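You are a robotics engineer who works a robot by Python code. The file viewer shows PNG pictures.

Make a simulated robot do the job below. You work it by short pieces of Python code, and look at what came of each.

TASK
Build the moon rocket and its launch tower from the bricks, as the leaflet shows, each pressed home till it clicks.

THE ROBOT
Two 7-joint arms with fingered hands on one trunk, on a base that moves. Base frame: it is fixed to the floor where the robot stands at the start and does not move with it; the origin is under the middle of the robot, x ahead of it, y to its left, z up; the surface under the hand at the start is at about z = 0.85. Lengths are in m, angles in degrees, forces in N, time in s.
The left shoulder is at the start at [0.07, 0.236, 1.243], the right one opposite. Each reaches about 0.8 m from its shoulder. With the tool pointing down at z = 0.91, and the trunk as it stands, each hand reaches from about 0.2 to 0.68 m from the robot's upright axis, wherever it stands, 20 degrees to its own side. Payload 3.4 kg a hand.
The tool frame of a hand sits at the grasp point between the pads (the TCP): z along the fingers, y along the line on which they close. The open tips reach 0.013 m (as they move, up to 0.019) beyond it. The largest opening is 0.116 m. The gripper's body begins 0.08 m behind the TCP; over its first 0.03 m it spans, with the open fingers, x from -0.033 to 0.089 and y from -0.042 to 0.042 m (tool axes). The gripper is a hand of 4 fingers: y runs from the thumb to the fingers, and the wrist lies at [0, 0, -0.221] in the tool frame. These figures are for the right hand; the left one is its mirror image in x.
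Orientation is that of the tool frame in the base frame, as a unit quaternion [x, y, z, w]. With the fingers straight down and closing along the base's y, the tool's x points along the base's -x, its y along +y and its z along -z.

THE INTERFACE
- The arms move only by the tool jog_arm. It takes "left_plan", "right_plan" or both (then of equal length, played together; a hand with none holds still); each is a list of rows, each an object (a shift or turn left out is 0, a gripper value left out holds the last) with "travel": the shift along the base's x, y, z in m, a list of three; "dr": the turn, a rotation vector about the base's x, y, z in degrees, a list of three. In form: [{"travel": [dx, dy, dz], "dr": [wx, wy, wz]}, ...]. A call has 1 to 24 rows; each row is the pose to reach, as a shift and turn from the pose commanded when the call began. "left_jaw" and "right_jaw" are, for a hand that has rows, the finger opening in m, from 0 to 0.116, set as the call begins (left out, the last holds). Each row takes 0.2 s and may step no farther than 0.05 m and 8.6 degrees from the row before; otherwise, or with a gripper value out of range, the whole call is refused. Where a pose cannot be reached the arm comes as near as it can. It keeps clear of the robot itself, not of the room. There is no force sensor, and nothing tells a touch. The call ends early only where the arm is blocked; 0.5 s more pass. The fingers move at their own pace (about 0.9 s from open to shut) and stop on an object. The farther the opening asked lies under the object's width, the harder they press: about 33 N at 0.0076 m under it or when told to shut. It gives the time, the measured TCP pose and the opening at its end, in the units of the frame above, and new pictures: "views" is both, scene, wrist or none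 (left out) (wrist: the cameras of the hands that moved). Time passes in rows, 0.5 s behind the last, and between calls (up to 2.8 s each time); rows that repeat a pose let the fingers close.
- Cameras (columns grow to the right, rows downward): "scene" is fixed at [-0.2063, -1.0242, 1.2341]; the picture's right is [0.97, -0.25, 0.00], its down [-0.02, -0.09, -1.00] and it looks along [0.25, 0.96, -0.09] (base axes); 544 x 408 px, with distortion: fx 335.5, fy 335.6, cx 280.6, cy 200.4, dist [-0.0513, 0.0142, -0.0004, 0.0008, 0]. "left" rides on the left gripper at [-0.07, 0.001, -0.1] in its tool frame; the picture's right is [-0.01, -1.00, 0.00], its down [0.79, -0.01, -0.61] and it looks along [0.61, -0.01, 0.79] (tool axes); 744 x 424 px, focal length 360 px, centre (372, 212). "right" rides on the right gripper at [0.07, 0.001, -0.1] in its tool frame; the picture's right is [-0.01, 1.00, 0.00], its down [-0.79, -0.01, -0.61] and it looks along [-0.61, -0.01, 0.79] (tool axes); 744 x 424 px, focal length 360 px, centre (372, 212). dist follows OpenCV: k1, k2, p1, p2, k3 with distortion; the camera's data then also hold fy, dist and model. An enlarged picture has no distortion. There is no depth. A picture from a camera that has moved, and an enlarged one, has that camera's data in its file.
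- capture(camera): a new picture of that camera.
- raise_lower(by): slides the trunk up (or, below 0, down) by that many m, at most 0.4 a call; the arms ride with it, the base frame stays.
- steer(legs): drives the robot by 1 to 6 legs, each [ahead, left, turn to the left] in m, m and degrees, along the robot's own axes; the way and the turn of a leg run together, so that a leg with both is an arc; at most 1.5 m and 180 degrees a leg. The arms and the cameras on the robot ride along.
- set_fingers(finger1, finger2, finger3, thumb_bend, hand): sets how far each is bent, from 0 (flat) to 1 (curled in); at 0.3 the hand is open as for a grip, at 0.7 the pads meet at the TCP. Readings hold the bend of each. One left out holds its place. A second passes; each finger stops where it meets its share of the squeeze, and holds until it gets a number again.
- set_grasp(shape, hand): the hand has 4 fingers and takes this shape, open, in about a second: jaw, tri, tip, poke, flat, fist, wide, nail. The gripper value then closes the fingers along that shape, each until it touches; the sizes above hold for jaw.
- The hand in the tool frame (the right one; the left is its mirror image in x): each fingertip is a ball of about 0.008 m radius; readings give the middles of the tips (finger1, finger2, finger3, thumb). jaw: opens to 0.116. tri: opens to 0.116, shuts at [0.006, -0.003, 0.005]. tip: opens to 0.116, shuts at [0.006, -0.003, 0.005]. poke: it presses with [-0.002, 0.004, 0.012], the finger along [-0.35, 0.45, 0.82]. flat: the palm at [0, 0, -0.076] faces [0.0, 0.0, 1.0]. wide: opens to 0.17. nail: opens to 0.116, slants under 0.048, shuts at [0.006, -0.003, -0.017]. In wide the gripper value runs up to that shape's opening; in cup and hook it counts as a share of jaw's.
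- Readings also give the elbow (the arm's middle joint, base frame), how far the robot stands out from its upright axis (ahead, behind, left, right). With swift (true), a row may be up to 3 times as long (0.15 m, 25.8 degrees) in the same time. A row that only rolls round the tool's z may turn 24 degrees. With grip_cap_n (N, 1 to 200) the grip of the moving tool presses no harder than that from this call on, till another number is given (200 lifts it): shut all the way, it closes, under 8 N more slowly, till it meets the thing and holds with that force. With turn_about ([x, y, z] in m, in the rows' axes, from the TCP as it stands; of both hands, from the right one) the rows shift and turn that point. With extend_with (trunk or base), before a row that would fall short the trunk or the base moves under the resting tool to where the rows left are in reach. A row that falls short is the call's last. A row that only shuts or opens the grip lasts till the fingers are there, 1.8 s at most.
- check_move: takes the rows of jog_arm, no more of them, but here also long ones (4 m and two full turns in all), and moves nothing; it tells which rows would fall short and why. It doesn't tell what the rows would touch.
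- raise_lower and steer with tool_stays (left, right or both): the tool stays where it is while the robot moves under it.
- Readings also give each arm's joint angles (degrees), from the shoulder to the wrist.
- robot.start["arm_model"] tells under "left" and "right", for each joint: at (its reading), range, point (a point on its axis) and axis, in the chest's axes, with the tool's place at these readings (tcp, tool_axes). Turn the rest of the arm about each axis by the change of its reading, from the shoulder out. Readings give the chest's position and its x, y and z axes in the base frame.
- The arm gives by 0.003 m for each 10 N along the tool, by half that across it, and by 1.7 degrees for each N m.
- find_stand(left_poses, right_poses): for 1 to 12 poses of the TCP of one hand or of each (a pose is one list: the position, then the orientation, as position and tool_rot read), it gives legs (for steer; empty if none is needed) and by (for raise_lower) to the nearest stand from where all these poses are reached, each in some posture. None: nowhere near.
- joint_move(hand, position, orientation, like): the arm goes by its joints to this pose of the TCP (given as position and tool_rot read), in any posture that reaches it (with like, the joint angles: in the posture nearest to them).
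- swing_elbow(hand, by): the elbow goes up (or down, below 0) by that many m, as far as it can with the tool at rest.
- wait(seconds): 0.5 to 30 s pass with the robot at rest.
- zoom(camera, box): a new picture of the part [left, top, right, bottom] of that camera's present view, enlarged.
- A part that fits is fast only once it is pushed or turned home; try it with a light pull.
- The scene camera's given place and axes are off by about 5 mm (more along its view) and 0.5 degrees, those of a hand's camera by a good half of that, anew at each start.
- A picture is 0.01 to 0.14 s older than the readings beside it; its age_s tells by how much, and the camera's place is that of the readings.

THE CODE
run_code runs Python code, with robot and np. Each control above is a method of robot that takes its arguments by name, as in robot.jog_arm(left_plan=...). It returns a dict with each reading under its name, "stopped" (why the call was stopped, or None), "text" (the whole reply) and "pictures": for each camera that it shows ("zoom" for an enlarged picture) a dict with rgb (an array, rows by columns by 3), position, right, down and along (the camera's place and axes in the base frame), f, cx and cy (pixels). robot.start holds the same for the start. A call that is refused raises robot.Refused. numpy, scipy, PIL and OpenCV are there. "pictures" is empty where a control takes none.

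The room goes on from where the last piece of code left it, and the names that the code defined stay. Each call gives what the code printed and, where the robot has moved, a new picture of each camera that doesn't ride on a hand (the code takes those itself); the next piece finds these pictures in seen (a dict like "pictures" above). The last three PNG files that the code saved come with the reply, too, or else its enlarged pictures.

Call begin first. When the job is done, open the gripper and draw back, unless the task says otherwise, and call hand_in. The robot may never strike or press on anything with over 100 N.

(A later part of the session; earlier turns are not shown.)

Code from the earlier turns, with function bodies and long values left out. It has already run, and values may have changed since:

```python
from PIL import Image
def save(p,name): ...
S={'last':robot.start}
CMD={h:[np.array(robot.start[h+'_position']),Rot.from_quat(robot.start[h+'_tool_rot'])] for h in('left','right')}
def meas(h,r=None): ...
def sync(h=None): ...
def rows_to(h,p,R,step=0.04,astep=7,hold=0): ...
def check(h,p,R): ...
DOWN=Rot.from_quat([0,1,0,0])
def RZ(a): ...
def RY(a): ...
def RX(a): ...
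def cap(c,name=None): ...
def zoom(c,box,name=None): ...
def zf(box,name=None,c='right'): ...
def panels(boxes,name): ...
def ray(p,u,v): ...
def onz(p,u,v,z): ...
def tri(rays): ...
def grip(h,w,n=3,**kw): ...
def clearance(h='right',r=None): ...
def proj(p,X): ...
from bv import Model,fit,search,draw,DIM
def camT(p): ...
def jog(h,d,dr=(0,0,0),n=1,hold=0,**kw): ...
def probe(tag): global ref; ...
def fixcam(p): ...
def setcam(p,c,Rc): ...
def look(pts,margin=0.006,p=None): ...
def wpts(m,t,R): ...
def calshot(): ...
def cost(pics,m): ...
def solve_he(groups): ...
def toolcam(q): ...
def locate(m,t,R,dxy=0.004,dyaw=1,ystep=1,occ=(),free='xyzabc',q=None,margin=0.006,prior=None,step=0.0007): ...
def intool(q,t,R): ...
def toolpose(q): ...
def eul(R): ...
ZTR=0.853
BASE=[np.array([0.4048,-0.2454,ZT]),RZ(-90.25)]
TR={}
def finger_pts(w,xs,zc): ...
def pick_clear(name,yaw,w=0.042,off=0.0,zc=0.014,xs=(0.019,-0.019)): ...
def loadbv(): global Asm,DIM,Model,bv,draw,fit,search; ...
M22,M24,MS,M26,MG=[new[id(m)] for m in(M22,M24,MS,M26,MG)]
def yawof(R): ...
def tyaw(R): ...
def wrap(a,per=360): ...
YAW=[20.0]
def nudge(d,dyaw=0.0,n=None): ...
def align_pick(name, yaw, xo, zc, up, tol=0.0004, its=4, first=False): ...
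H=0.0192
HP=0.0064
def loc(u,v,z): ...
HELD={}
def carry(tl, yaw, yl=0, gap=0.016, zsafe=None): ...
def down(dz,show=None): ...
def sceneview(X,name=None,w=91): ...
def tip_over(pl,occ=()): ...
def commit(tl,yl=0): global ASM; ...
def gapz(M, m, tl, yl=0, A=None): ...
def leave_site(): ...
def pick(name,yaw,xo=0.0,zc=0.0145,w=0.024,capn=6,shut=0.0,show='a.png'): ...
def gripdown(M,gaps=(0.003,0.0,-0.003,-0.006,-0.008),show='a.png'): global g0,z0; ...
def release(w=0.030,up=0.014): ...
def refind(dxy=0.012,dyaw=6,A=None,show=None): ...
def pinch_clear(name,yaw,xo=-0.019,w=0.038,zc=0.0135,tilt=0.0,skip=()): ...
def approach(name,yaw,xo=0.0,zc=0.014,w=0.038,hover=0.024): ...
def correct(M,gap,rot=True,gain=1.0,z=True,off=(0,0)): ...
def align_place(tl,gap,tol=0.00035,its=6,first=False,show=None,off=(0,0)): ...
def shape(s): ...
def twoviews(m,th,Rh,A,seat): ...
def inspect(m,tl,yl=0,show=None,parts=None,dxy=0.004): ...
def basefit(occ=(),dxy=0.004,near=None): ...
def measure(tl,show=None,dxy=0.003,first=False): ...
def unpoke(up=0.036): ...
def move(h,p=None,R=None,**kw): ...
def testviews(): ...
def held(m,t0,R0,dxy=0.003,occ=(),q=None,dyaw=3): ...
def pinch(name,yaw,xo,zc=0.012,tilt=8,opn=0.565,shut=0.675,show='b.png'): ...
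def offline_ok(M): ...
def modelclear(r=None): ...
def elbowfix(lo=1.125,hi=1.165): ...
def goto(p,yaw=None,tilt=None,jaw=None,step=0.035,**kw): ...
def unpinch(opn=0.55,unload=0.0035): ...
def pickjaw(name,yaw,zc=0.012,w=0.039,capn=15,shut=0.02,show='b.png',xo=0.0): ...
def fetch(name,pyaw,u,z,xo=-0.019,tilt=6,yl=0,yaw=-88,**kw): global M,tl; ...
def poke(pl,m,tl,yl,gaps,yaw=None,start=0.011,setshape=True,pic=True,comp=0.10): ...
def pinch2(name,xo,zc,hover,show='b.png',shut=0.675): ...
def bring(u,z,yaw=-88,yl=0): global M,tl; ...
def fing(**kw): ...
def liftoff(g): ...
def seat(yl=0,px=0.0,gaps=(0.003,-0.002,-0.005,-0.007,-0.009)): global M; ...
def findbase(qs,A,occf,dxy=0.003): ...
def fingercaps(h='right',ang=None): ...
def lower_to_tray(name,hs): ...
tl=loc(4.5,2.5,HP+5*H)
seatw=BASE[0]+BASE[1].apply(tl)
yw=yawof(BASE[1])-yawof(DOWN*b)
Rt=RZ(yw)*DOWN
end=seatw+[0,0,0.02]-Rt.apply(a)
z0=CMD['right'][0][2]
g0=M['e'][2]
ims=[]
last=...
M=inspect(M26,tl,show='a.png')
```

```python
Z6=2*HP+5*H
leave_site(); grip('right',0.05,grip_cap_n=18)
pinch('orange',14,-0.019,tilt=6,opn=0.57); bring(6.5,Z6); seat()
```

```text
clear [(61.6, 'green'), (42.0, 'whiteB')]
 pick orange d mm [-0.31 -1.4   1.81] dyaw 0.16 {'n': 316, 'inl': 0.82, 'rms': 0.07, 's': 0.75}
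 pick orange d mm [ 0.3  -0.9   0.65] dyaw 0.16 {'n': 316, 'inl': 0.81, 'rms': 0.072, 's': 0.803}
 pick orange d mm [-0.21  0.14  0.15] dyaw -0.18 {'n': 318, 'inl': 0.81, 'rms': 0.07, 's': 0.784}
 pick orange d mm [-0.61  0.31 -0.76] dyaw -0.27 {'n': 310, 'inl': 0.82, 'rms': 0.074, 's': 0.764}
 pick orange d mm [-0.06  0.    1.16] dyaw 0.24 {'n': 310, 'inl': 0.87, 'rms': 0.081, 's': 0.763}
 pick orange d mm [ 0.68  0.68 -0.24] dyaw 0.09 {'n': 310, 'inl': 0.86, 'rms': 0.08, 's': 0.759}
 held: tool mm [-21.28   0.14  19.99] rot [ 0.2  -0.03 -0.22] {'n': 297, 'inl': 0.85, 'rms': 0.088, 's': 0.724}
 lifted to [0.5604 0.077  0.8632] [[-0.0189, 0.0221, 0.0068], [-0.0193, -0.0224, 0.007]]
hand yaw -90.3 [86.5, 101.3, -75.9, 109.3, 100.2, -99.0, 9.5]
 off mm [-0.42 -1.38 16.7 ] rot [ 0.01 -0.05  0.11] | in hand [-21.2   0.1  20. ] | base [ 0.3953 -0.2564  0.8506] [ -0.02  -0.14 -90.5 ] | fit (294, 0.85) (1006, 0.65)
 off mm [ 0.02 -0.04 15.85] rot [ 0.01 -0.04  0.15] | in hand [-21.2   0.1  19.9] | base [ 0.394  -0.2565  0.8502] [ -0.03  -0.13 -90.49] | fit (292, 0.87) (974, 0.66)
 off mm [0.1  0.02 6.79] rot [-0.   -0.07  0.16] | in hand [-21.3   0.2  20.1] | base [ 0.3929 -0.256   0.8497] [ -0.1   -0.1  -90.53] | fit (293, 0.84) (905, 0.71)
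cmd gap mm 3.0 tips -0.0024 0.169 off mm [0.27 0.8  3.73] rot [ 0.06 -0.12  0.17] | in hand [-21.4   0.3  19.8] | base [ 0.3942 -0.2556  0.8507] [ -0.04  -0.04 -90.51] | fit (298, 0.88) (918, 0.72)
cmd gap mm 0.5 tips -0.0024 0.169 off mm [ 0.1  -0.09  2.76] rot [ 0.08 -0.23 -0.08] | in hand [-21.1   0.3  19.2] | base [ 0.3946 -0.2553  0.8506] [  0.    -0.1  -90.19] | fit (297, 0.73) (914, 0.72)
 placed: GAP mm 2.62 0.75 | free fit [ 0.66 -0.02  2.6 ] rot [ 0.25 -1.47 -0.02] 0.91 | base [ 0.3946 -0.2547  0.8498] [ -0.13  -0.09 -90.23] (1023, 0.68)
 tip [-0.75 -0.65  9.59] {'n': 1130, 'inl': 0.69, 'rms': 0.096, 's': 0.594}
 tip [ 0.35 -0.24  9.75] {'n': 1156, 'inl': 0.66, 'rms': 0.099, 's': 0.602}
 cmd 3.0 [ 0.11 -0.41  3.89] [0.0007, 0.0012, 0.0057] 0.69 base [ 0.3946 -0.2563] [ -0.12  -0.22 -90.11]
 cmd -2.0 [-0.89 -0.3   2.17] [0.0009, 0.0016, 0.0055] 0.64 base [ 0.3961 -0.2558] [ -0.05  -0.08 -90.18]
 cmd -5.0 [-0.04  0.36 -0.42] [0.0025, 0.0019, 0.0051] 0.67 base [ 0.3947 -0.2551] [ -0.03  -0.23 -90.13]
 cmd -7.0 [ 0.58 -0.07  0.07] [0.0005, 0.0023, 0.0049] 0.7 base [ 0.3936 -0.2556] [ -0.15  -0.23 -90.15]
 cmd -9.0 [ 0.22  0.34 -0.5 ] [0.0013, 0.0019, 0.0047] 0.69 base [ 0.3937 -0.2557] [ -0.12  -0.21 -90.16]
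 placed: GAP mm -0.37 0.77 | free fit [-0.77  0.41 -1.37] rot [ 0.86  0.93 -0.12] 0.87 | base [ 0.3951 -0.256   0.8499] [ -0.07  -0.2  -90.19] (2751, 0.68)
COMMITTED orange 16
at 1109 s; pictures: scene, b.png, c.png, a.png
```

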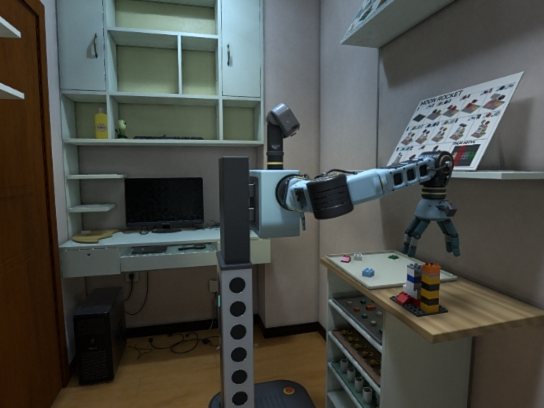

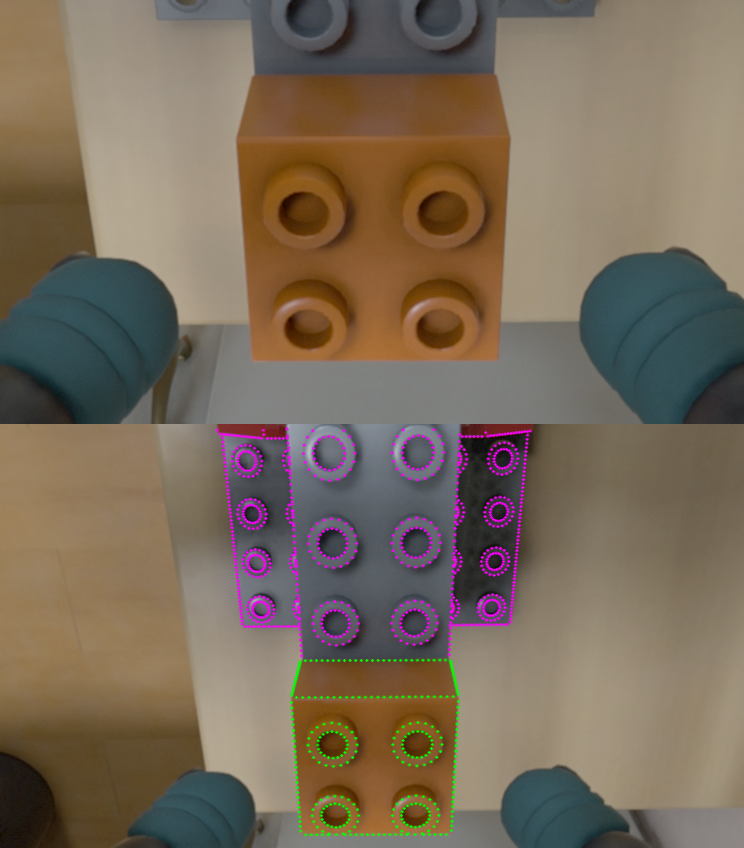

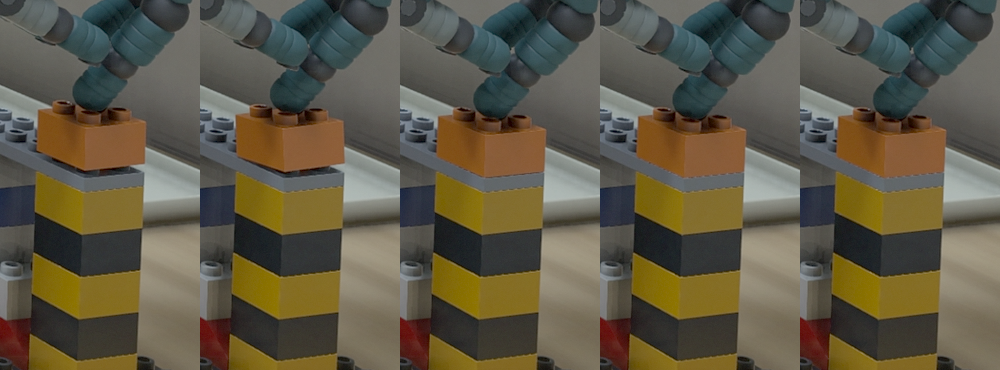

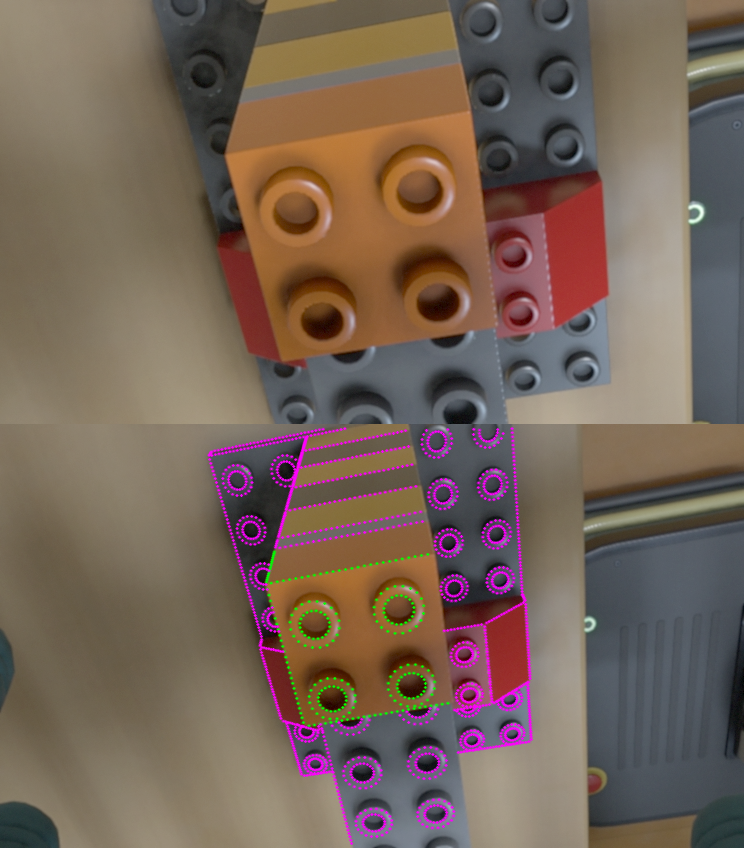

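```python
leave_site(); grip('right',0.05)
pinch('whiteB',-28,-0.019,tilt=6,opn=0.57); print(modelclear(),clearance()); bring(2.5,Z6); seat()
```

```text
clear [(19.2, 'rim'), (20.8, 'red4')]
 pick whiteB d mm [ 0.21 -4.2   1.53] dyaw 0.17 {'n': 314, 'inl': 0.8, 'rms': 0.091, 's': 0.681}
 pick whiteB d mm [-0.33  0.28  0.56] dyaw 0.23 {'n': 318, 'inl': 0.81, 'rms': 0.079, 's': 0.634}
 pick whiteB d mm [-0.66 -0.16  0.75] dyaw 0.18 {'n': 310, 'inl': 0.76, 'rms': 0.091, 's': 0.622}
 pick whiteB d mm [-0.25  0.4   0.81] dyaw 0.31 {'n': 310, 'inl': 0.77, 'rms': 0.092, 's': 0.623}
 pick whiteB d mm [ 0.17  0.46 -0.62] dyaw -0.24 {'n': 310, 'inl': 0.74, 'rms': 0.082, 's': 0.601}
 held: tool mm [-20.28   0.43  18.41] rot [ 0.   -0.17 89.81] {'n': 297, 'inl': 0.76, 'rms': 0.089, 's': 0.617}
 lifted to [0.4563 0.207  0.865 ] [[-0.0188, 0.0215, 0.0056], [-0.019, -0.0217, 0.0055]]
0.134 0.056
hand yaw -90.0 [90.8, 98.4, -78.1, 118.7, 101.8, -99.3, 21.7]
 off mm [-0.37 -0.3  16.38] rot [-0.1  -0.13  0.28] | in hand [-20.3   0.5  18.5] | base [ 0.3947 -0.2559  0.851 ] [  0.03   0.08 -90.3 ] | fit (293, 0.93) (1798, 0.66)
 off mm [ 0.16 -0.45  7.54] rot [-0.09 -0.22  0.29] | in hand [-20.4   0.5  18.5] | base [ 0.3948 -0.2561  0.8511] [ -0.03   0.08 -90.23] | fit (293, 0.94) (1832, 0.69)
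 off mm [0.27 0.43 6.09] rot [-0.08 -0.21  0.33] | in hand [-20.4   0.5  18.4] | base [ 0.3953 -0.2564  0.8514] [ -0.07   0.12 -90.36] | fit (295, 0.94) (1788, 0.69)
 off mm [0.33 0.46 5.78] rot [-0.09 -0.2   0.32] | in hand [-20.4   0.5  18.4] | base [ 0.3952 -0.2562  0.8516] [ -0.06   0.11 -90.33] | fit (294, 0.94) (1778, 0.67)
 off mm [-0.08 -0.62  7.29] rot [-0.08 -0.22  0.3 ] | in hand [-20.4   0.5  18.5] | base [ 0.3952 -0.2555  0.8505] [ -0.05   0.15 -90.18] | fit (291, 0.94) (1834, 0.68)
cmd gap mm 3.0 tips -0.0032 0.1708 off mm [-0.18 -0.02  3.34] rot [-0.05 -0.23  0.16] | in hand [-20.3   0.5  18.4] | base [ 0.3946 -0.2544  0.8496] [ -0.08   0.17 -90.05] | fit (290, 0.92) (1826, 0.68)
cmd gap mm 0.5 tips -0.0032 0.1708 off mm [-0.41 -0.06  3.07] rot [-0.   -0.32  0.16] | in hand [-20.3   0.5  17.9] | base [ 0.3954 -0.2552  0.8514] [ -0.07  -0.01 -90.03] | fit (295, 0.85) (1798, 0.69)
 placed: GAP mm 2.08 0.77 | free fit [ 0.01 -0.01  3.08] rot [-0.03 -1.28  0.11] 0.91 | base [ 0.393  -0.2558  0.8502] [ -0.08   0.08 -90.13] (2256, 0.66)
 tip [-0.93 -1.77 10.38] {'n': 884, 'inl': 0.61, 'rms': 0.093, 's': 0.6}
 tip [ 0.19  0.07 10.35] {'n': 939, 'inl': 0.58, 'rms': 0.095, 's': 0.597}
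 cmd 3.0 [0.1  0.14 3.42] [0.0001, 0.0009, 0.0053] 0.6 base [ 0.3934 -0.2543] [ -0.05  -0.   -90.  ]
 cmd -2.0 [0.15 0.6  0.78] [0.0012, 0.0008, 0.0053] 0.6 base [ 0.3941 -0.2549] [  0.05  -0.07 -89.94]
 cmd -5.0 [ 0.56  0.38 -0.14] [0.0008, 0.0017, 0.0047] 0.59 base [ 0.3944 -0.2554] [  0.02  -0.03 -90.07]
 cmd -7.0 [ 0.45  0.53 -0.39] [0.0008, 0.0017, 0.0047] 0.59 base [ 0.3946 -0.2557] [  0.02  -0.07 -90.11]
 cmd -9.0 [ 0.5  -0.67  0.15] [0.0017, 0.0008, 0.0069] 0.59 base [ 0.3944 -0.254 ] [ -0.03  -0.09 -90.01]
 placed: GAP mm 0.01 0.78 | free fit [-0.85  0.4  -1.05] rot [ 0.7   0.82 -0.2 ] 0.85 | base [ 0.3953 -0.2545  0.8506] [ -0.03  -0.07 -90.53] (1428, 0.64)
COMMITTED whiteB 17
at 1184 s; pictures: scene, b.png, c.png, a.png
```

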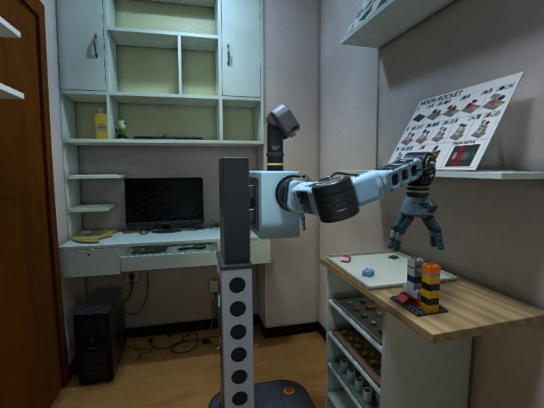

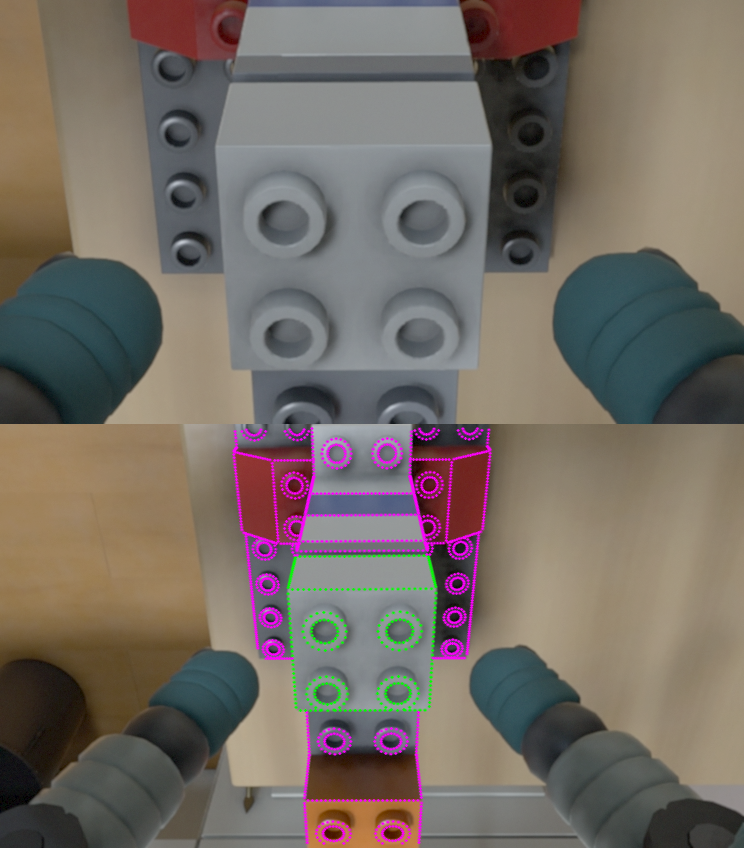

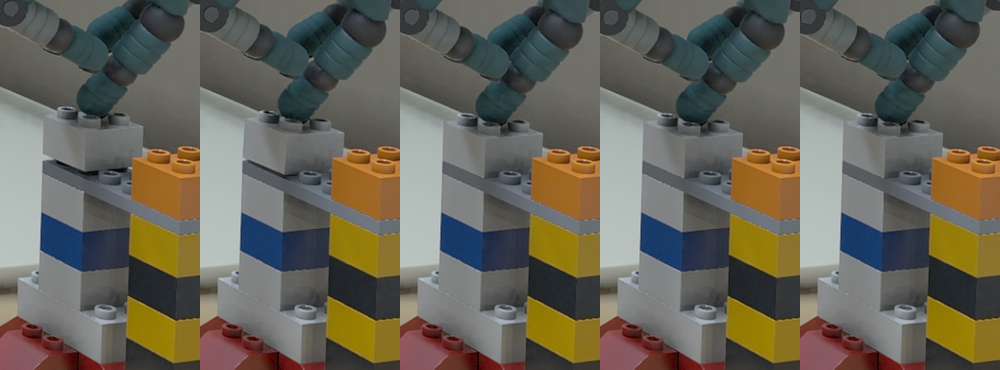

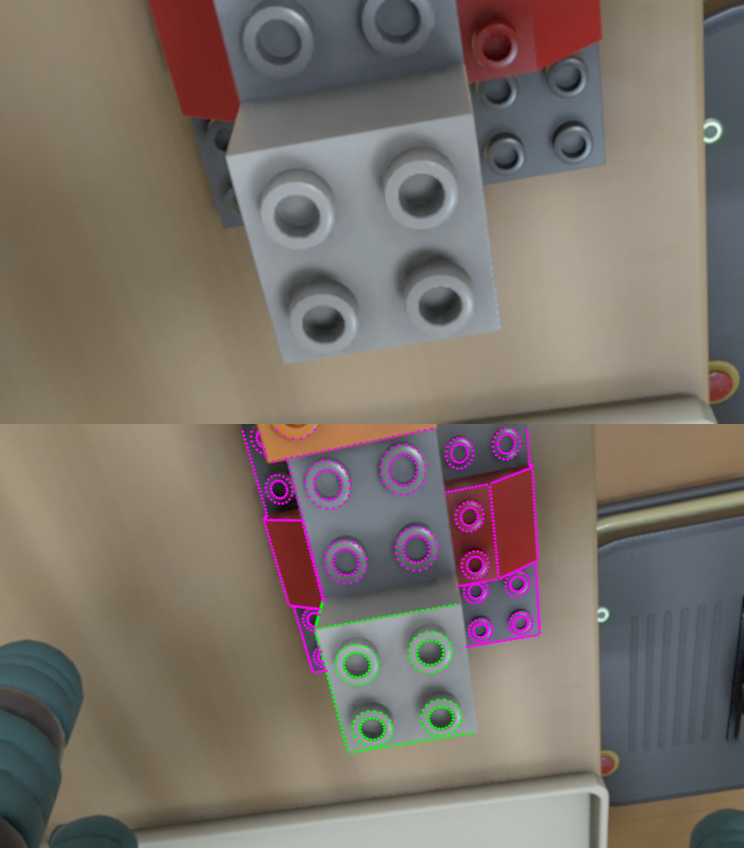

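```python
leave_site(); goto([0.45,0.03,0.905],100,0)
shape('nail'); r=grip('right',0.041,n=4)
q,t,R=approach('green',113,xo=0.019,zc=-0.005,w=None,hover=0.015); print(S['last']['right_joint angles'],clearance(),modelclear()); draw(q,[(MG,t,R)],'c.png')
q,t,R=lower_to_tray('green',(0.0,-0.004,-0.006,-0.008,-0.0095)); draw(q,[(MG,t,R)],'a.png'); cap('right','b.png'); a,b=intool(q,t,R); print(a*1000,eul(DOWN*b))
```

```text
pick green d mm [-2.01 -4.79  1.02] dyaw 0.12 {'n': 300, 'inl': 0.87, 'rms': 0.087, 's': 0.713}
 pick green d mm [-0.41  0.26  0.73] dyaw 0.13 {'n': 300, 'inl': 0.85, 'rms': 0.088, 's': 0.732}
[82.9, 1.5, -91.7, 53.8, 85.4, -84.0, -150.6] 0.042 0.163
0.0 [-7.28 16.61  0.4 ] 0.85 [-0.0163 -0.0151 -0.0161 -0.0158]
-4.0 [-6.73 16.83 -3.61] 0.87 [-0.0163 -0.0151 -0.0161 -0.0158]
-6.0 [-6.99 17.43 -5.91] 0.88 [-0.0163 -0.0151 -0.0161 -0.0158]
-8.0 [-6.76 16.79 -6.18] 0.86 [-0.0156 -0.0157 -0.0161 -0.0158]
[18.0708  0.3655 -6.2511] [ -0.22   0.04 -89.85]
at 1209 s; pictures: scene, c.png, a.png, b.png
```

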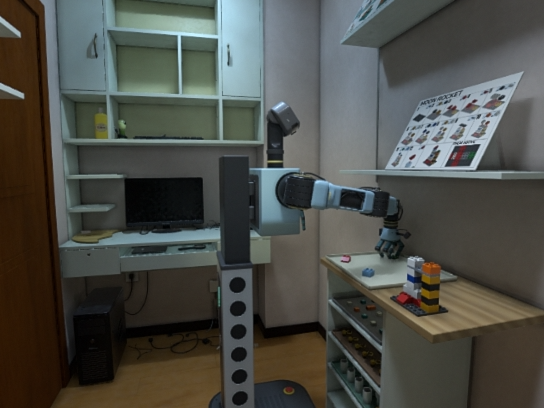

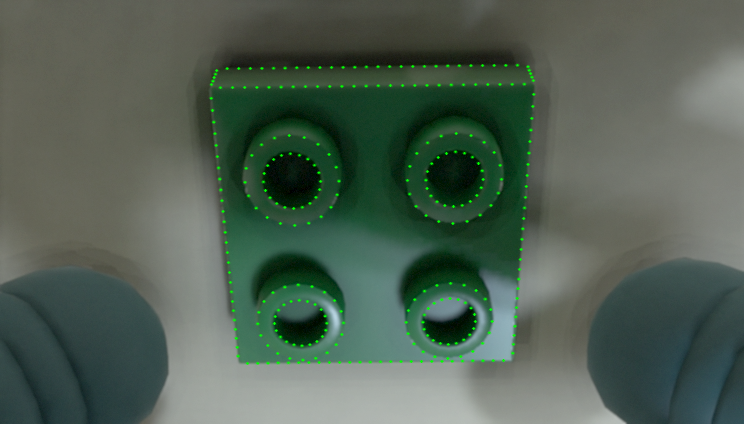

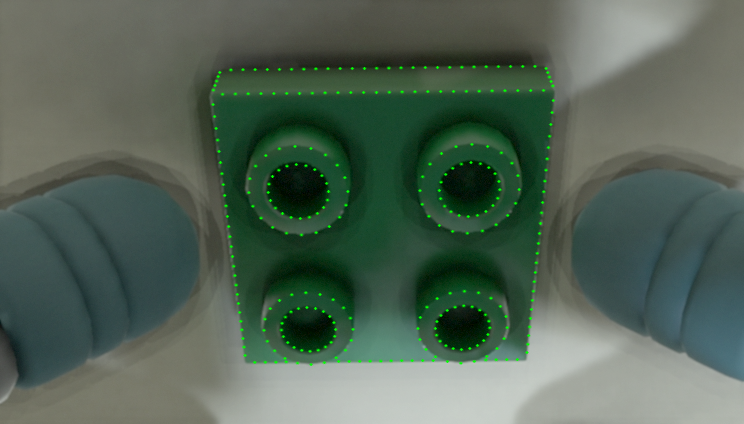

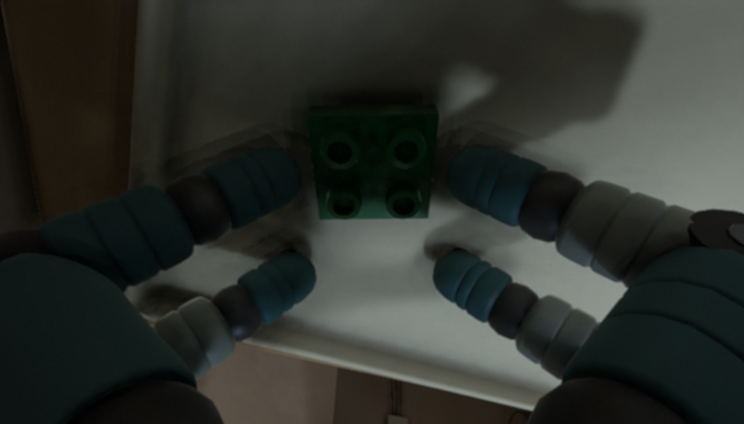

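```python
r=grip('right',0.0,n=5,grip_cap_n=5); print(r['right_grip_width'],r['right_fingertips'])
a,b,q,t,R=held(MG,a,b); ims=[draw(q,[(MG,t,R)])]
jog('right',[0,0,0.008],n=1,hold=2); a,b,q,t,R=held(MG,a,b); print(t,S['last']['right_fingertips']); ims.append(draw(q,[(MG,t,R)]))
Image.fromarray(np.vstack(ims)).save('a.png'); cap('right','b.png');
```

```text
0.0174 [[0.0188, 0.0228, -0.0171], [-0.019, 0.0066, -0.0173], [-0.0188, -0.0075, -0.0167], [0.0191, -0.0222, -0.0173]]
 held: tool mm [18.33  0.43 -7.69] rot [ -0.11   0.02 -89.77] {'n': 267, 'inl': 0.87, 'rms': 0.088, 's': 0.679}
 held: tool mm [21.37  1.16 -7.83] rot [ -0.09   0.04 -89.92] {'n': 193, 'inl': 0.65, 'rms': 0.094, 's': 0.411}
[0.6071 0.1784 0.8617] [[0.0192, 0.0136, -0.0169], [-0.019, 0.0068, -0.0167], [-0.0201, -0.0061, -0.0172], [0.0191, -0.015, -0.0182]]
at 1212 s; pictures: scene, a.png, b.png
```

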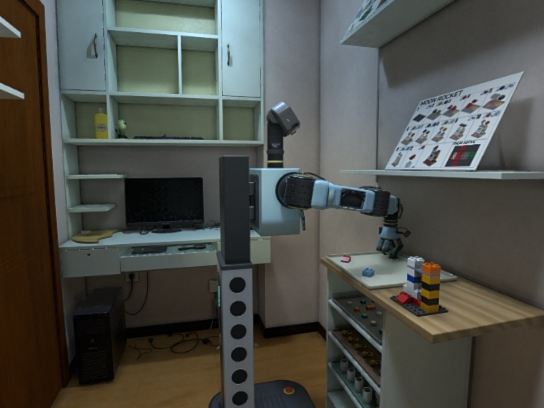

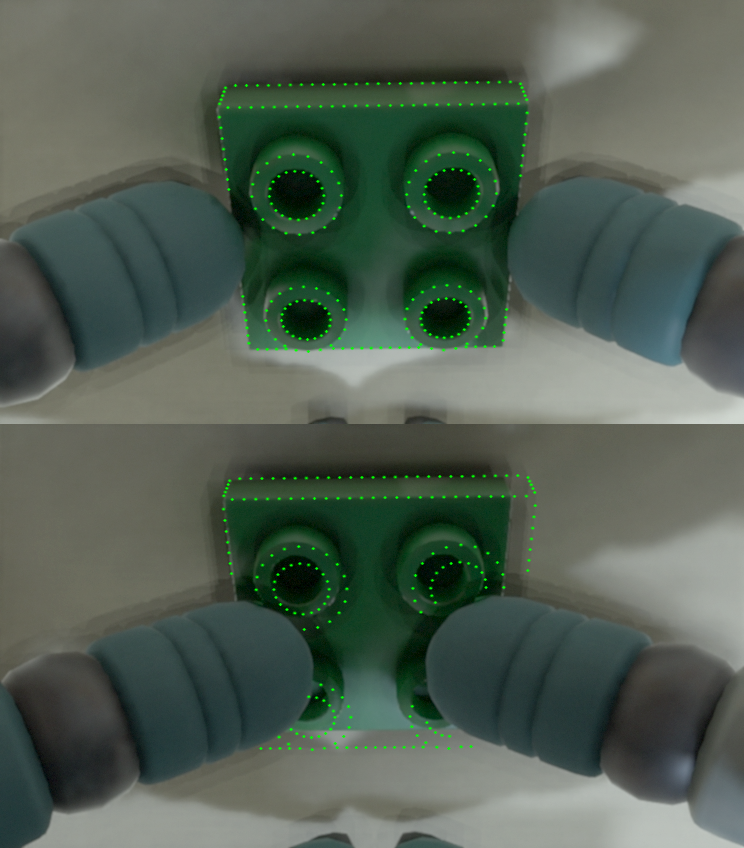

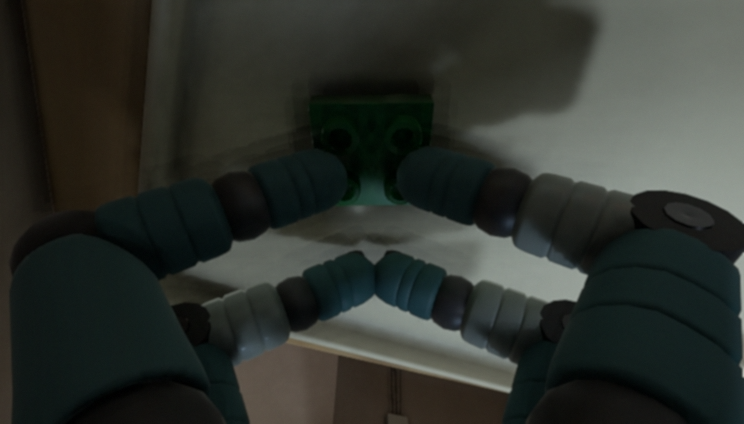

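```python
r=grip('right',0.041,n=5,grip_cap_n=12); nudge([0,0,0.006])
q,t,R=align_pick('green',YAW[0],0.019,-0.005,0.004,tol=0.0004,its=4)
q,t,R=lower_to_tray('green',(-0.003,-0.006,-0.008,-0.0095)); a,b=intool(q,t,R); print(a*1000)
r=grip('right',0.0,n=8,grip_cap_n=12); print(r['right_grip_width'],r['right_fingertips'])
a,b,q,t,R=held(MG,a,b); draw(q,[(MG,t,R)],'a.png'); sceneview(t+[0,0,0.01],'b.png');
```

```text
pick green d mm [ 0.18  0.02 -1.76] dyaw 0.12 {'n': 296, 'inl': 0.85, 'rms': 0.096, 's': 0.743}
 pick green d mm [-0.85  0.06 -0.41] dyaw 0.05 {'n': 296, 'inl': 0.85, 'rms': 0.093, 's': 0.733}
 pick green d mm [0.33 0.31 0.33] dyaw 0.11 {'n': 296, 'inl': 0.86, 'rms': 0.093, 's': 0.736}
 pick green d mm [ 0.31 -0.64  0.26] dyaw 0.07 {'n': 296, 'inl': 0.88, 'rms': 0.097, 's': 0.713}
-3.0 [-7.51 17.56 -2.85] 0.86 [-0.0153 -0.0158 -0.0173 -0.0161]
-6.0 [-7.63 18.12 -5.35] 0.86 [-0.0153 -0.0158 -0.0173 -0.0161]
-8.0 [-7.71 17.71 -6.36] 0.86 [-0.0158 -0.0158 -0.0173 -0.016 ]
[19.2925 -0.1236 -6.4168]
0.0167 [[0.0184, 0.02, -0.0184], [-0.0189, 0.0063, -0.0183], [-0.0186, -0.006, -0.0187], [0.0191, -0.0202, -0.0177]]
 held: tool mm [19.54  0.67 -7.58] rot [ -0.05   0.01 -89.93] {'n': 255, 'inl': 0.85, 'rms': 0.085, 's': 0.71}
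at 1221 s; pictures: scene, a.png, b.png
```

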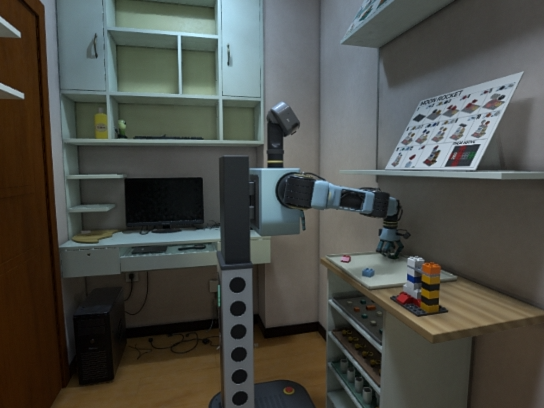

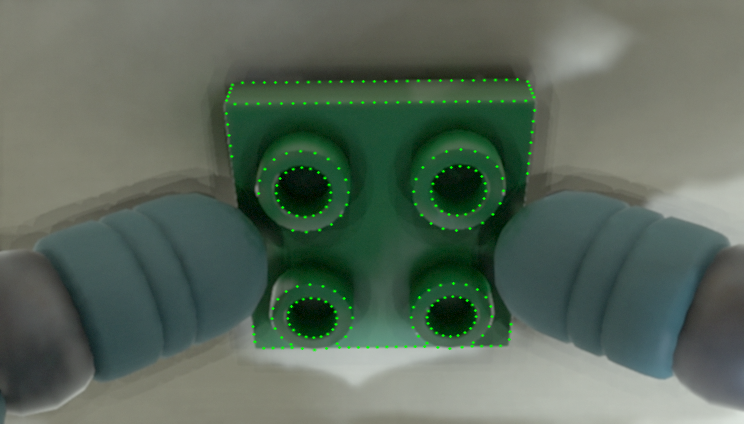

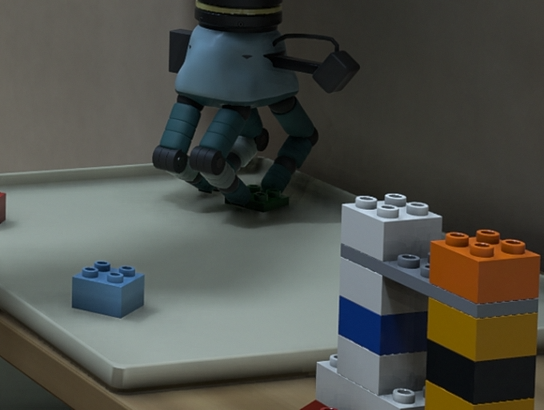

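```python
for dz in (0.0015,0.0015,0.002,0.003):
    r=jog('right',[0,0,dz],n=2,hold=2); a,b,q,t,R=held(MG,a,b); print('   z',t[2].round(4),r['right_fingertips'][0],r['right_fingertips'][3])
    if a[2]>-0.002: break
draw(q,[(MG,t,R)],'a.png'); sceneview(t+[0,0,0.01],'b.png');
```

```text
held: tool mm [19.31  0.75 -5.1 ] rot [  0.06  -0.   -90.01] {'n': 232, 'inl': 0.82, 'rms': 0.08, 's': 0.599}
   z 0.8526 [0.0193, 0.0182, -0.0183] [0.0184, -0.018, -0.0175]
 held: tool mm [19.3   0.62 -5.07] rot [  0.16  -0.01 -89.91] {'n': 234, 'inl': 0.84, 'rms': 0.081, 's': 0.709}
   z 0.8527 [0.0193, 0.0182, -0.0183] [0.0184, -0.018, -0.0175]
 held: tool mm [19.27  0.65 -4.98] rot [  0.21  -0.   -89.9 ] {'n': 233, 'inl': 0.86, 'rms': 0.08, 's': 0.738}
   z 0.8555 [0.0193, 0.0182, -0.0183] [0.0184, -0.018, -0.0175]
 held: tool mm [19.31  0.66 -5.08] rot [  0.22   0.03 -89.83] {'n': 230, 'inl': 0.85, 'rms': 0.081, 's': 0.742}
   z 0.8589 [0.0193, 0.0182, -0.0183] [0.0184, -0.018, -0.0175]
at 1225 s; pictures: scene, a.png, b.png
```

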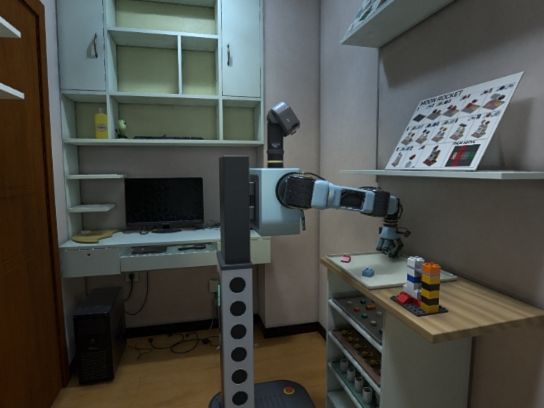

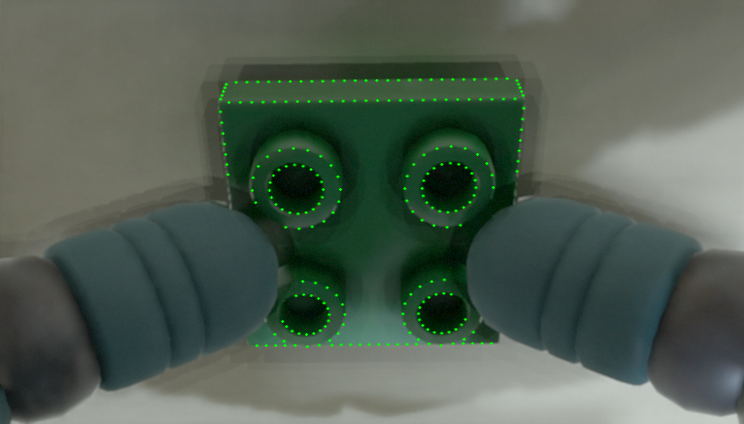

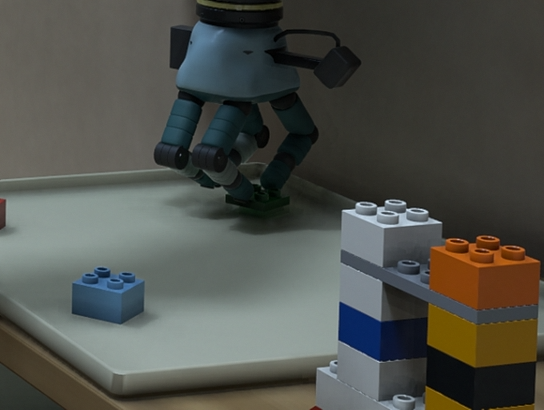

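```python
HELD.clear(); HELD.update(m=MG,t=a,R=b,name='green',yl=0); TR.pop('green')
p=CMD['right'][0].copy(); goto([p[0],p[1],0.875],step=0.006); goto([0.52,0.10,0.875],20,step=0.012,astep=5); goto([0.47,-0.02,0.885],-88,step=0.012,astep=5)
a,b,q,t,R=held(MG,a,b); HELD.update(t=a,R=b)
assert t[2]>0.88 and abs(a[2]+0.005)<0.0015
tl=loc(6.5,2.5,Z6+H); seatw=BASE[0]+BASE[1].apply(tl); yw=-88+wrap(yawof(BASE[1])-yawof(DOWN*b)+88,90); Rt=RZ(yw)*DOWN; end=seatw+[0,0,0.02]-Rt.apply(a)
goto([0.41,-0.07,0.91],yw,step=0.015); goto([0.40,-0.08,end[2]+0.005],step=0.015); goto([end[0],end[1],end[2]+0.005],step=0.015)
M=align_place(tl,0.016,tol=0.0008,first=True,its=3); correct(M,0.0068,rot=False)
M=align_place(tl,0.0066,tol=0.0005,show='a.png',its=4); sceneview(seatw,'b.png');
```

```text
held: tool mm [16.01 -1.   -8.37] rot [  0.23   0.03 -88.89] {'n': 108, 'inl': 0.12, 'rms': 0.076, 's': 0.16}
Traceback (most recent call last):
  File "code103", line 4, in <module>
    assert t[2]>0.88 and abs(a[2]+0.005)<0.0015
           ^^^^^^^^^^^^^^^^^^^^^^^^^^^^^^^^^^^^
AssertionError
at 1238 s; pictures: scene, 2532_zoom.png
```

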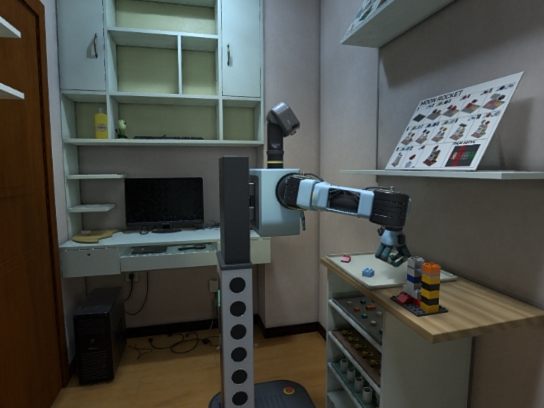

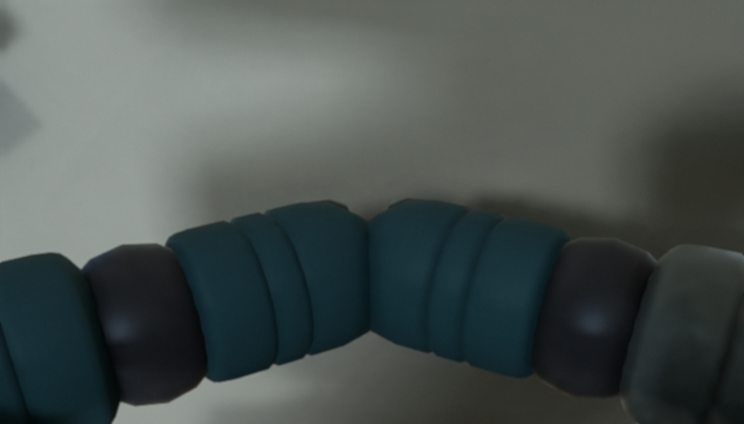

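```python
goto([0.47,0.0,0.92],-40); shape('wide'); goto([0.50,0.10,0.92],0)
p=fixcam(cap('right','a.png')); sceneview([0.55,0.1,0.86],'b.png',w=100);
```

```text
at 1243 s; pictures: scene, a.png, b.png
```

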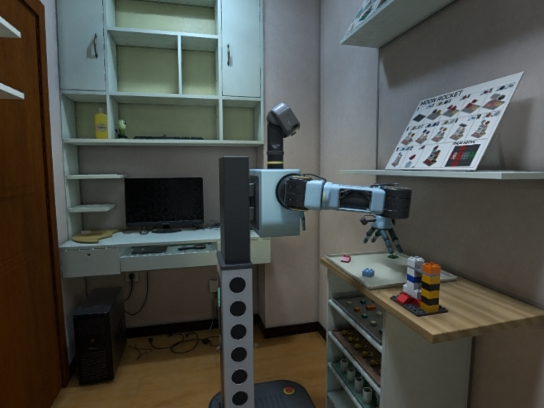

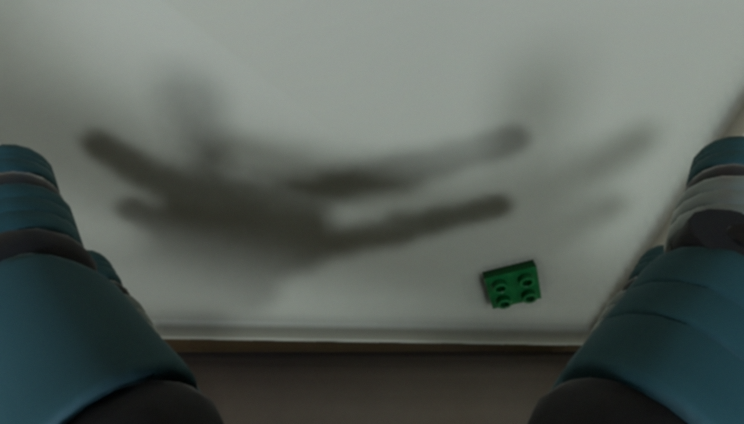

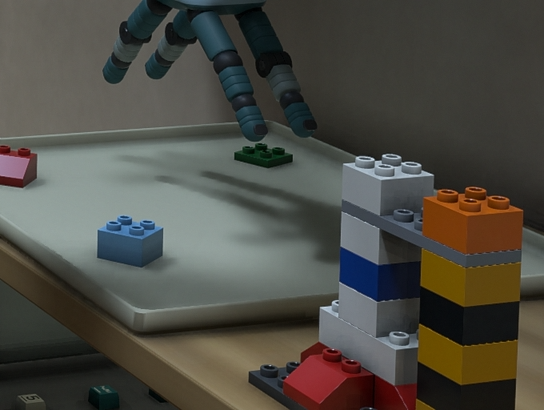

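```python
t=onz(p,511,286,ZTR+0.0064); t[2]=ZTR
t,R,inf,q=locate(MG,t,RZ(18),dxy=0.006,dyaw=16,ystep=2,prior=[1,1,1,.002,.002,1]); print(t,eul(R),inf); TR['green']=[MG,np.array([t[0],t[1],ZTR]),RZ(yawof(R))]
gy=yawof(R)-45
shape('nail'); r=grip('right',0.026,n=6,grip_cap_n=20); print(r['right_grip_width'],r['right_fingertips'])
q,t,R=approach('green',gy,xo=0.0,zc=-0.005,w=None,hover=0.012); print(clearance(),modelclear())
q,t,R=align_pick('green',YAW[0],0.0,-0.005,0.002,tol=0.0004,its=4)
q,t,R=lower_to_tray('green',(-0.004,-0.007,-0.009,-0.0105)); a,b=intool(q,t,R); print(a*1000,eul(DOWN*b)); draw(q,[(MG,t,R)],'a.png'); cap('right','b.png');
```

```text
[0.6114 0.1889 0.8516] [ 0.    0.   20.48] {'n': 252, 'inl': 0.88, 'rms': 0.087, 's': 0.779}
0.026 [[0.0197, 0.0215, -0.0174], [-0.0192, 0.0211, -0.0174], [-0.0186, -0.021, -0.0166], [0.0189, -0.0217, -0.0174]]
 pick green d mm [-0.36 -0.19  2.25] dyaw -0.27 {'n': 285, 'inl': 0.83, 'rms': 0.082, 's': 0.701}
 pick green d mm [-0.29 -0.78  0.5 ] dyaw 0.29 {'n': 280, 'inl': 0.81, 'rms': 0.08, 's': 0.669}
 pick green d mm [ 0.14  0.08 -0.21] dyaw 0.28 {'n': 285, 'inl': 0.8, 'rms': 0.08, 's': 0.676}
0.046 0.164
 pick green d mm [  0.14   0.08 -10.2 ] dyaw 0.31 {'n': 285, 'inl': 0.82, 'rms': 0.085, 's': 0.662}
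 pick green d mm [ 0.02 -0.28  0.01] dyaw -0.31 {'n': 292, 'inl': 0.83, 'rms': 0.087, 's': 0.683}
-4.0 [-0.27  0.25 -3.52] 0.85 [-0.0174 -0.0174 -0.0166 -0.0174]
-7.0 [-0.13  0.36 -6.71] 0.87 [-0.0174 -0.0174 -0.0166 -0.0174]
-9.0 [-0.1   0.59 -8.15] 0.9 [-0.0174 -0.0174 -0.0166 -0.0174]
-10.5 [ 0.05  0.67 -8.46] 0.89 [-0.0174 -0.0174 -0.0182 -0.0175]
[-0.2184 -0.6707 -8.4537] [ 0.16 -0.24 44.78]
at 1257 s; pictures: scene, a.png, b.png
```

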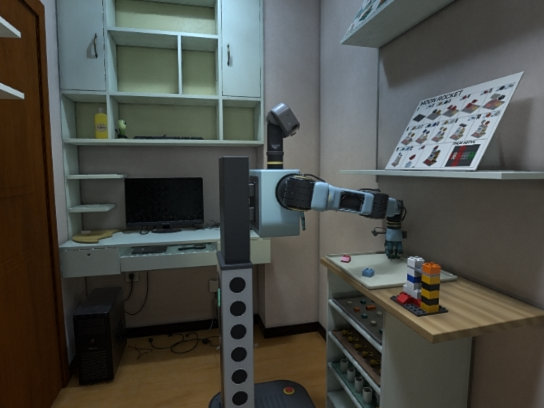

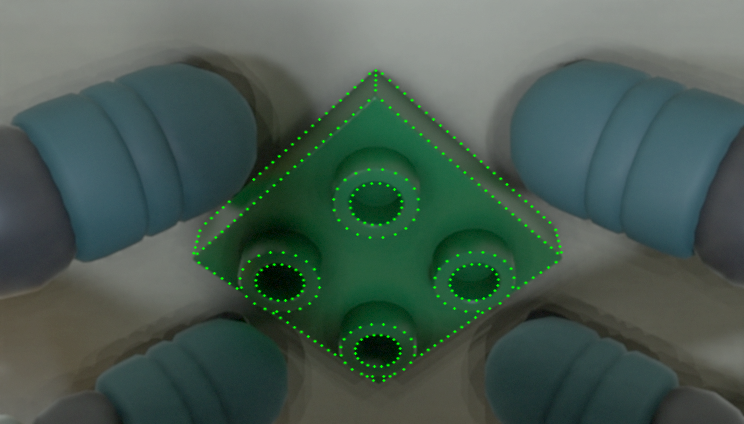

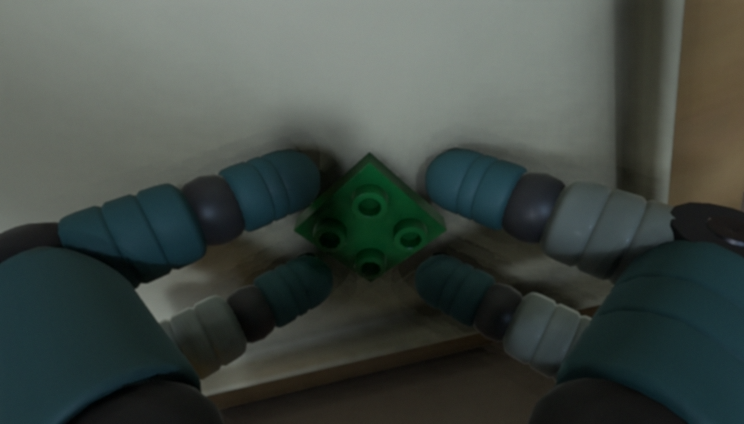

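```python
jog('right',[0,0,0.0008])
r=grip('right',0.0,n=8,grip_cap_n=6); print(r['right_grip_width'],r['right_fingertips'])
a,b,q,t,R=held(MG,a,b); ims=[draw(q,[(MG,t,R)])]
for dz in (0.0015,0.0015,0.002,0.003):
    r=jog('right',[0,0,dz],n=2,hold=2); a,b,q,t,R=held(MG,a,b); print('   z',t[2].round(4),r['right_grip_width'],r['right_fingertips'])
    if a[2]>-0.002: break
ims.append(draw(q,[(MG,t,R)])); Image.fromarray(np.vstack(ims)).save('a.png'); sceneview(t+[0,0,0.01],'b.png');
```

```text
0.0091 [[0.0187, 0.0125, -0.0178], [-0.0188, 0.0122, -0.018], [-0.0195, -0.0121, -0.0184], [0.0188, -0.0122, -0.0176]]
 held: tool mm [ 0.78  0.37 -9.6 ] rot [ 0.16 -0.21 45.03] {'n': 197, 'inl': 0.82, 'rms': 0.094, 's': 0.648}
 held: tool mm [ 1.02  0.33 -9.43] rot [ 0.15 -0.18 45.31] {'n': 189, 'inl': 0.8, 'rms': 0.086, 's': 0.626}
   z 0.8543 0.0091 [[0.0185, 0.0109, -0.0175], [-0.0188, 0.0122, -0.018], [-0.0195, -0.0121, -0.0184], [0.0188, -0.0122, -0.0176]]
 held: tool mm [ 1.09  0.28 -8.39] rot [ 0.15 -0.19 45.48] {'n': 189, 'inl': 0.8, 'rms': 0.088, 's': 0.605}
   z 0.857 0.0089 [[0.0191, 0.0112, -0.0198], [-0.0191, 0.0109, -0.0187], [-0.0196, -0.0112, -0.0181], [0.0188, -0.0122, -0.0176]]
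 held: tool mm [ 0.49  0.12 -7.3 ] rot [ 0.22 -0.27 45.  ] {'n': 161, 'inl': 0.82, 'rms': 0.098, 's': 0.665}
   z 0.8551 0.0085 [[0.0185, 0.0095, -0.0187], [-0.0189, 0.01, -0.0194], [-0.0196, -0.0112, -0.0181], [0.0185, -0.0108, -0.0173]]
 held: tool mm [ 0.65  0.68 -6.78] rot [ 0.21 -0.22 45.21] {'n': 158, 'inl': 0.81, 'rms': 0.091, 's': 0.587}
   z 0.8593 0.0057 [[0.019, 0.0103, -0.0181], [-0.018, 0.01, -0.018], [-0.0185, -0.01, -0.0178], [0.0188, -0.0103, -0.0179]]
at 1263 s; pictures: scene, a.png, b.png
```

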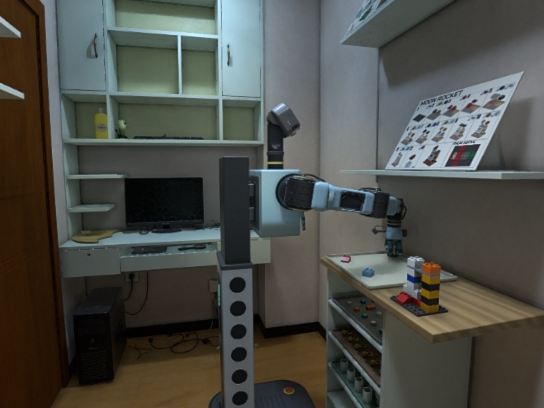

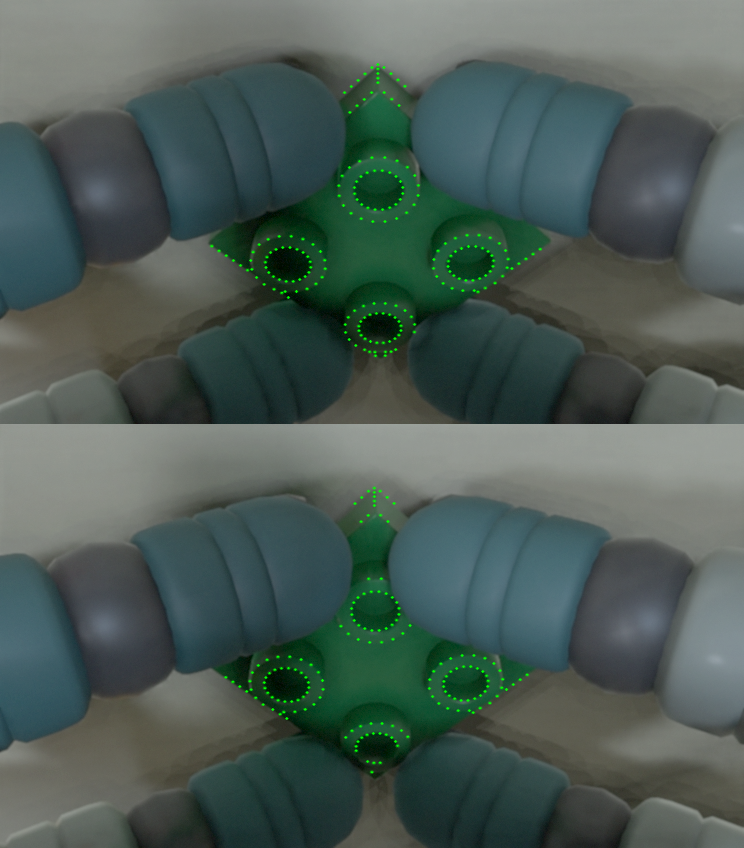

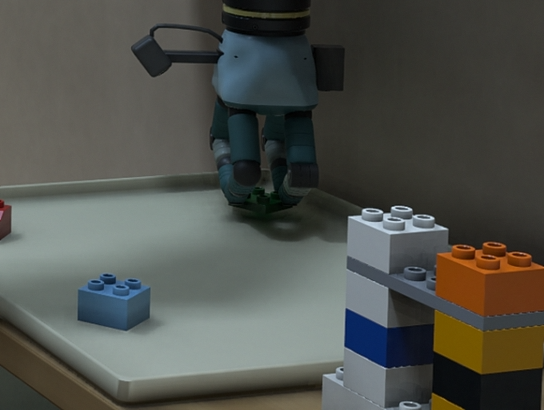

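```python
S['last']=robot.wait(seconds=4); a,b,q,t,R=held(MG,a,b); print(t,S['last']['right_grip_width'])
p=CMD['right'][0].copy(); goto([0.55,0.12,p[2]+0.002],-45,step=0.012,astep=4); a,b,q,t,R=held(MG,a,b); print(t,S['last']['right_grip_width'])
goto([0.48,0.02,p[2]+0.002],step=0.015); a,b,q,t,R=held(MG,a,b); print(t,S['last']['right_grip_width'],S['last']['right_fingertips']); draw(q,[(MG,t,R)],'a.png');
```

```text
held: tool mm [ 0.92  0.6  -6.57] rot [ 0.21 -0.18 44.69] {'n': 159, 'inl': 0.79, 'rms': 0.084, 's': 0.648}
[0.6109 0.1897 0.859 ] 0.0047
 held: tool mm [ 0.77  0.52 -6.57] rot [ 0.26 -0.2  43.34] {'n': 146, 'inl': 0.81, 'rms': 0.098, 's': 0.648}
[0.5487 0.1226 0.8612] 0.0048
 held: tool mm [ 0.85  0.63 -6.5 ] rot [ 0.31 -0.22 44.12] {'n': 140, 'inl': 0.86, 'rms': 0.095, 's': 0.637}
[0.4792 0.0211 0.8613] 0.0042 [[0.0194, 0.0082, -0.0183], [-0.018, 0.01, -0.018], [-0.0187, -0.0095, -0.0175], [0.0188, -0.0103, -0.0179]]
at 1273 s; pictures: scene, a.png
```

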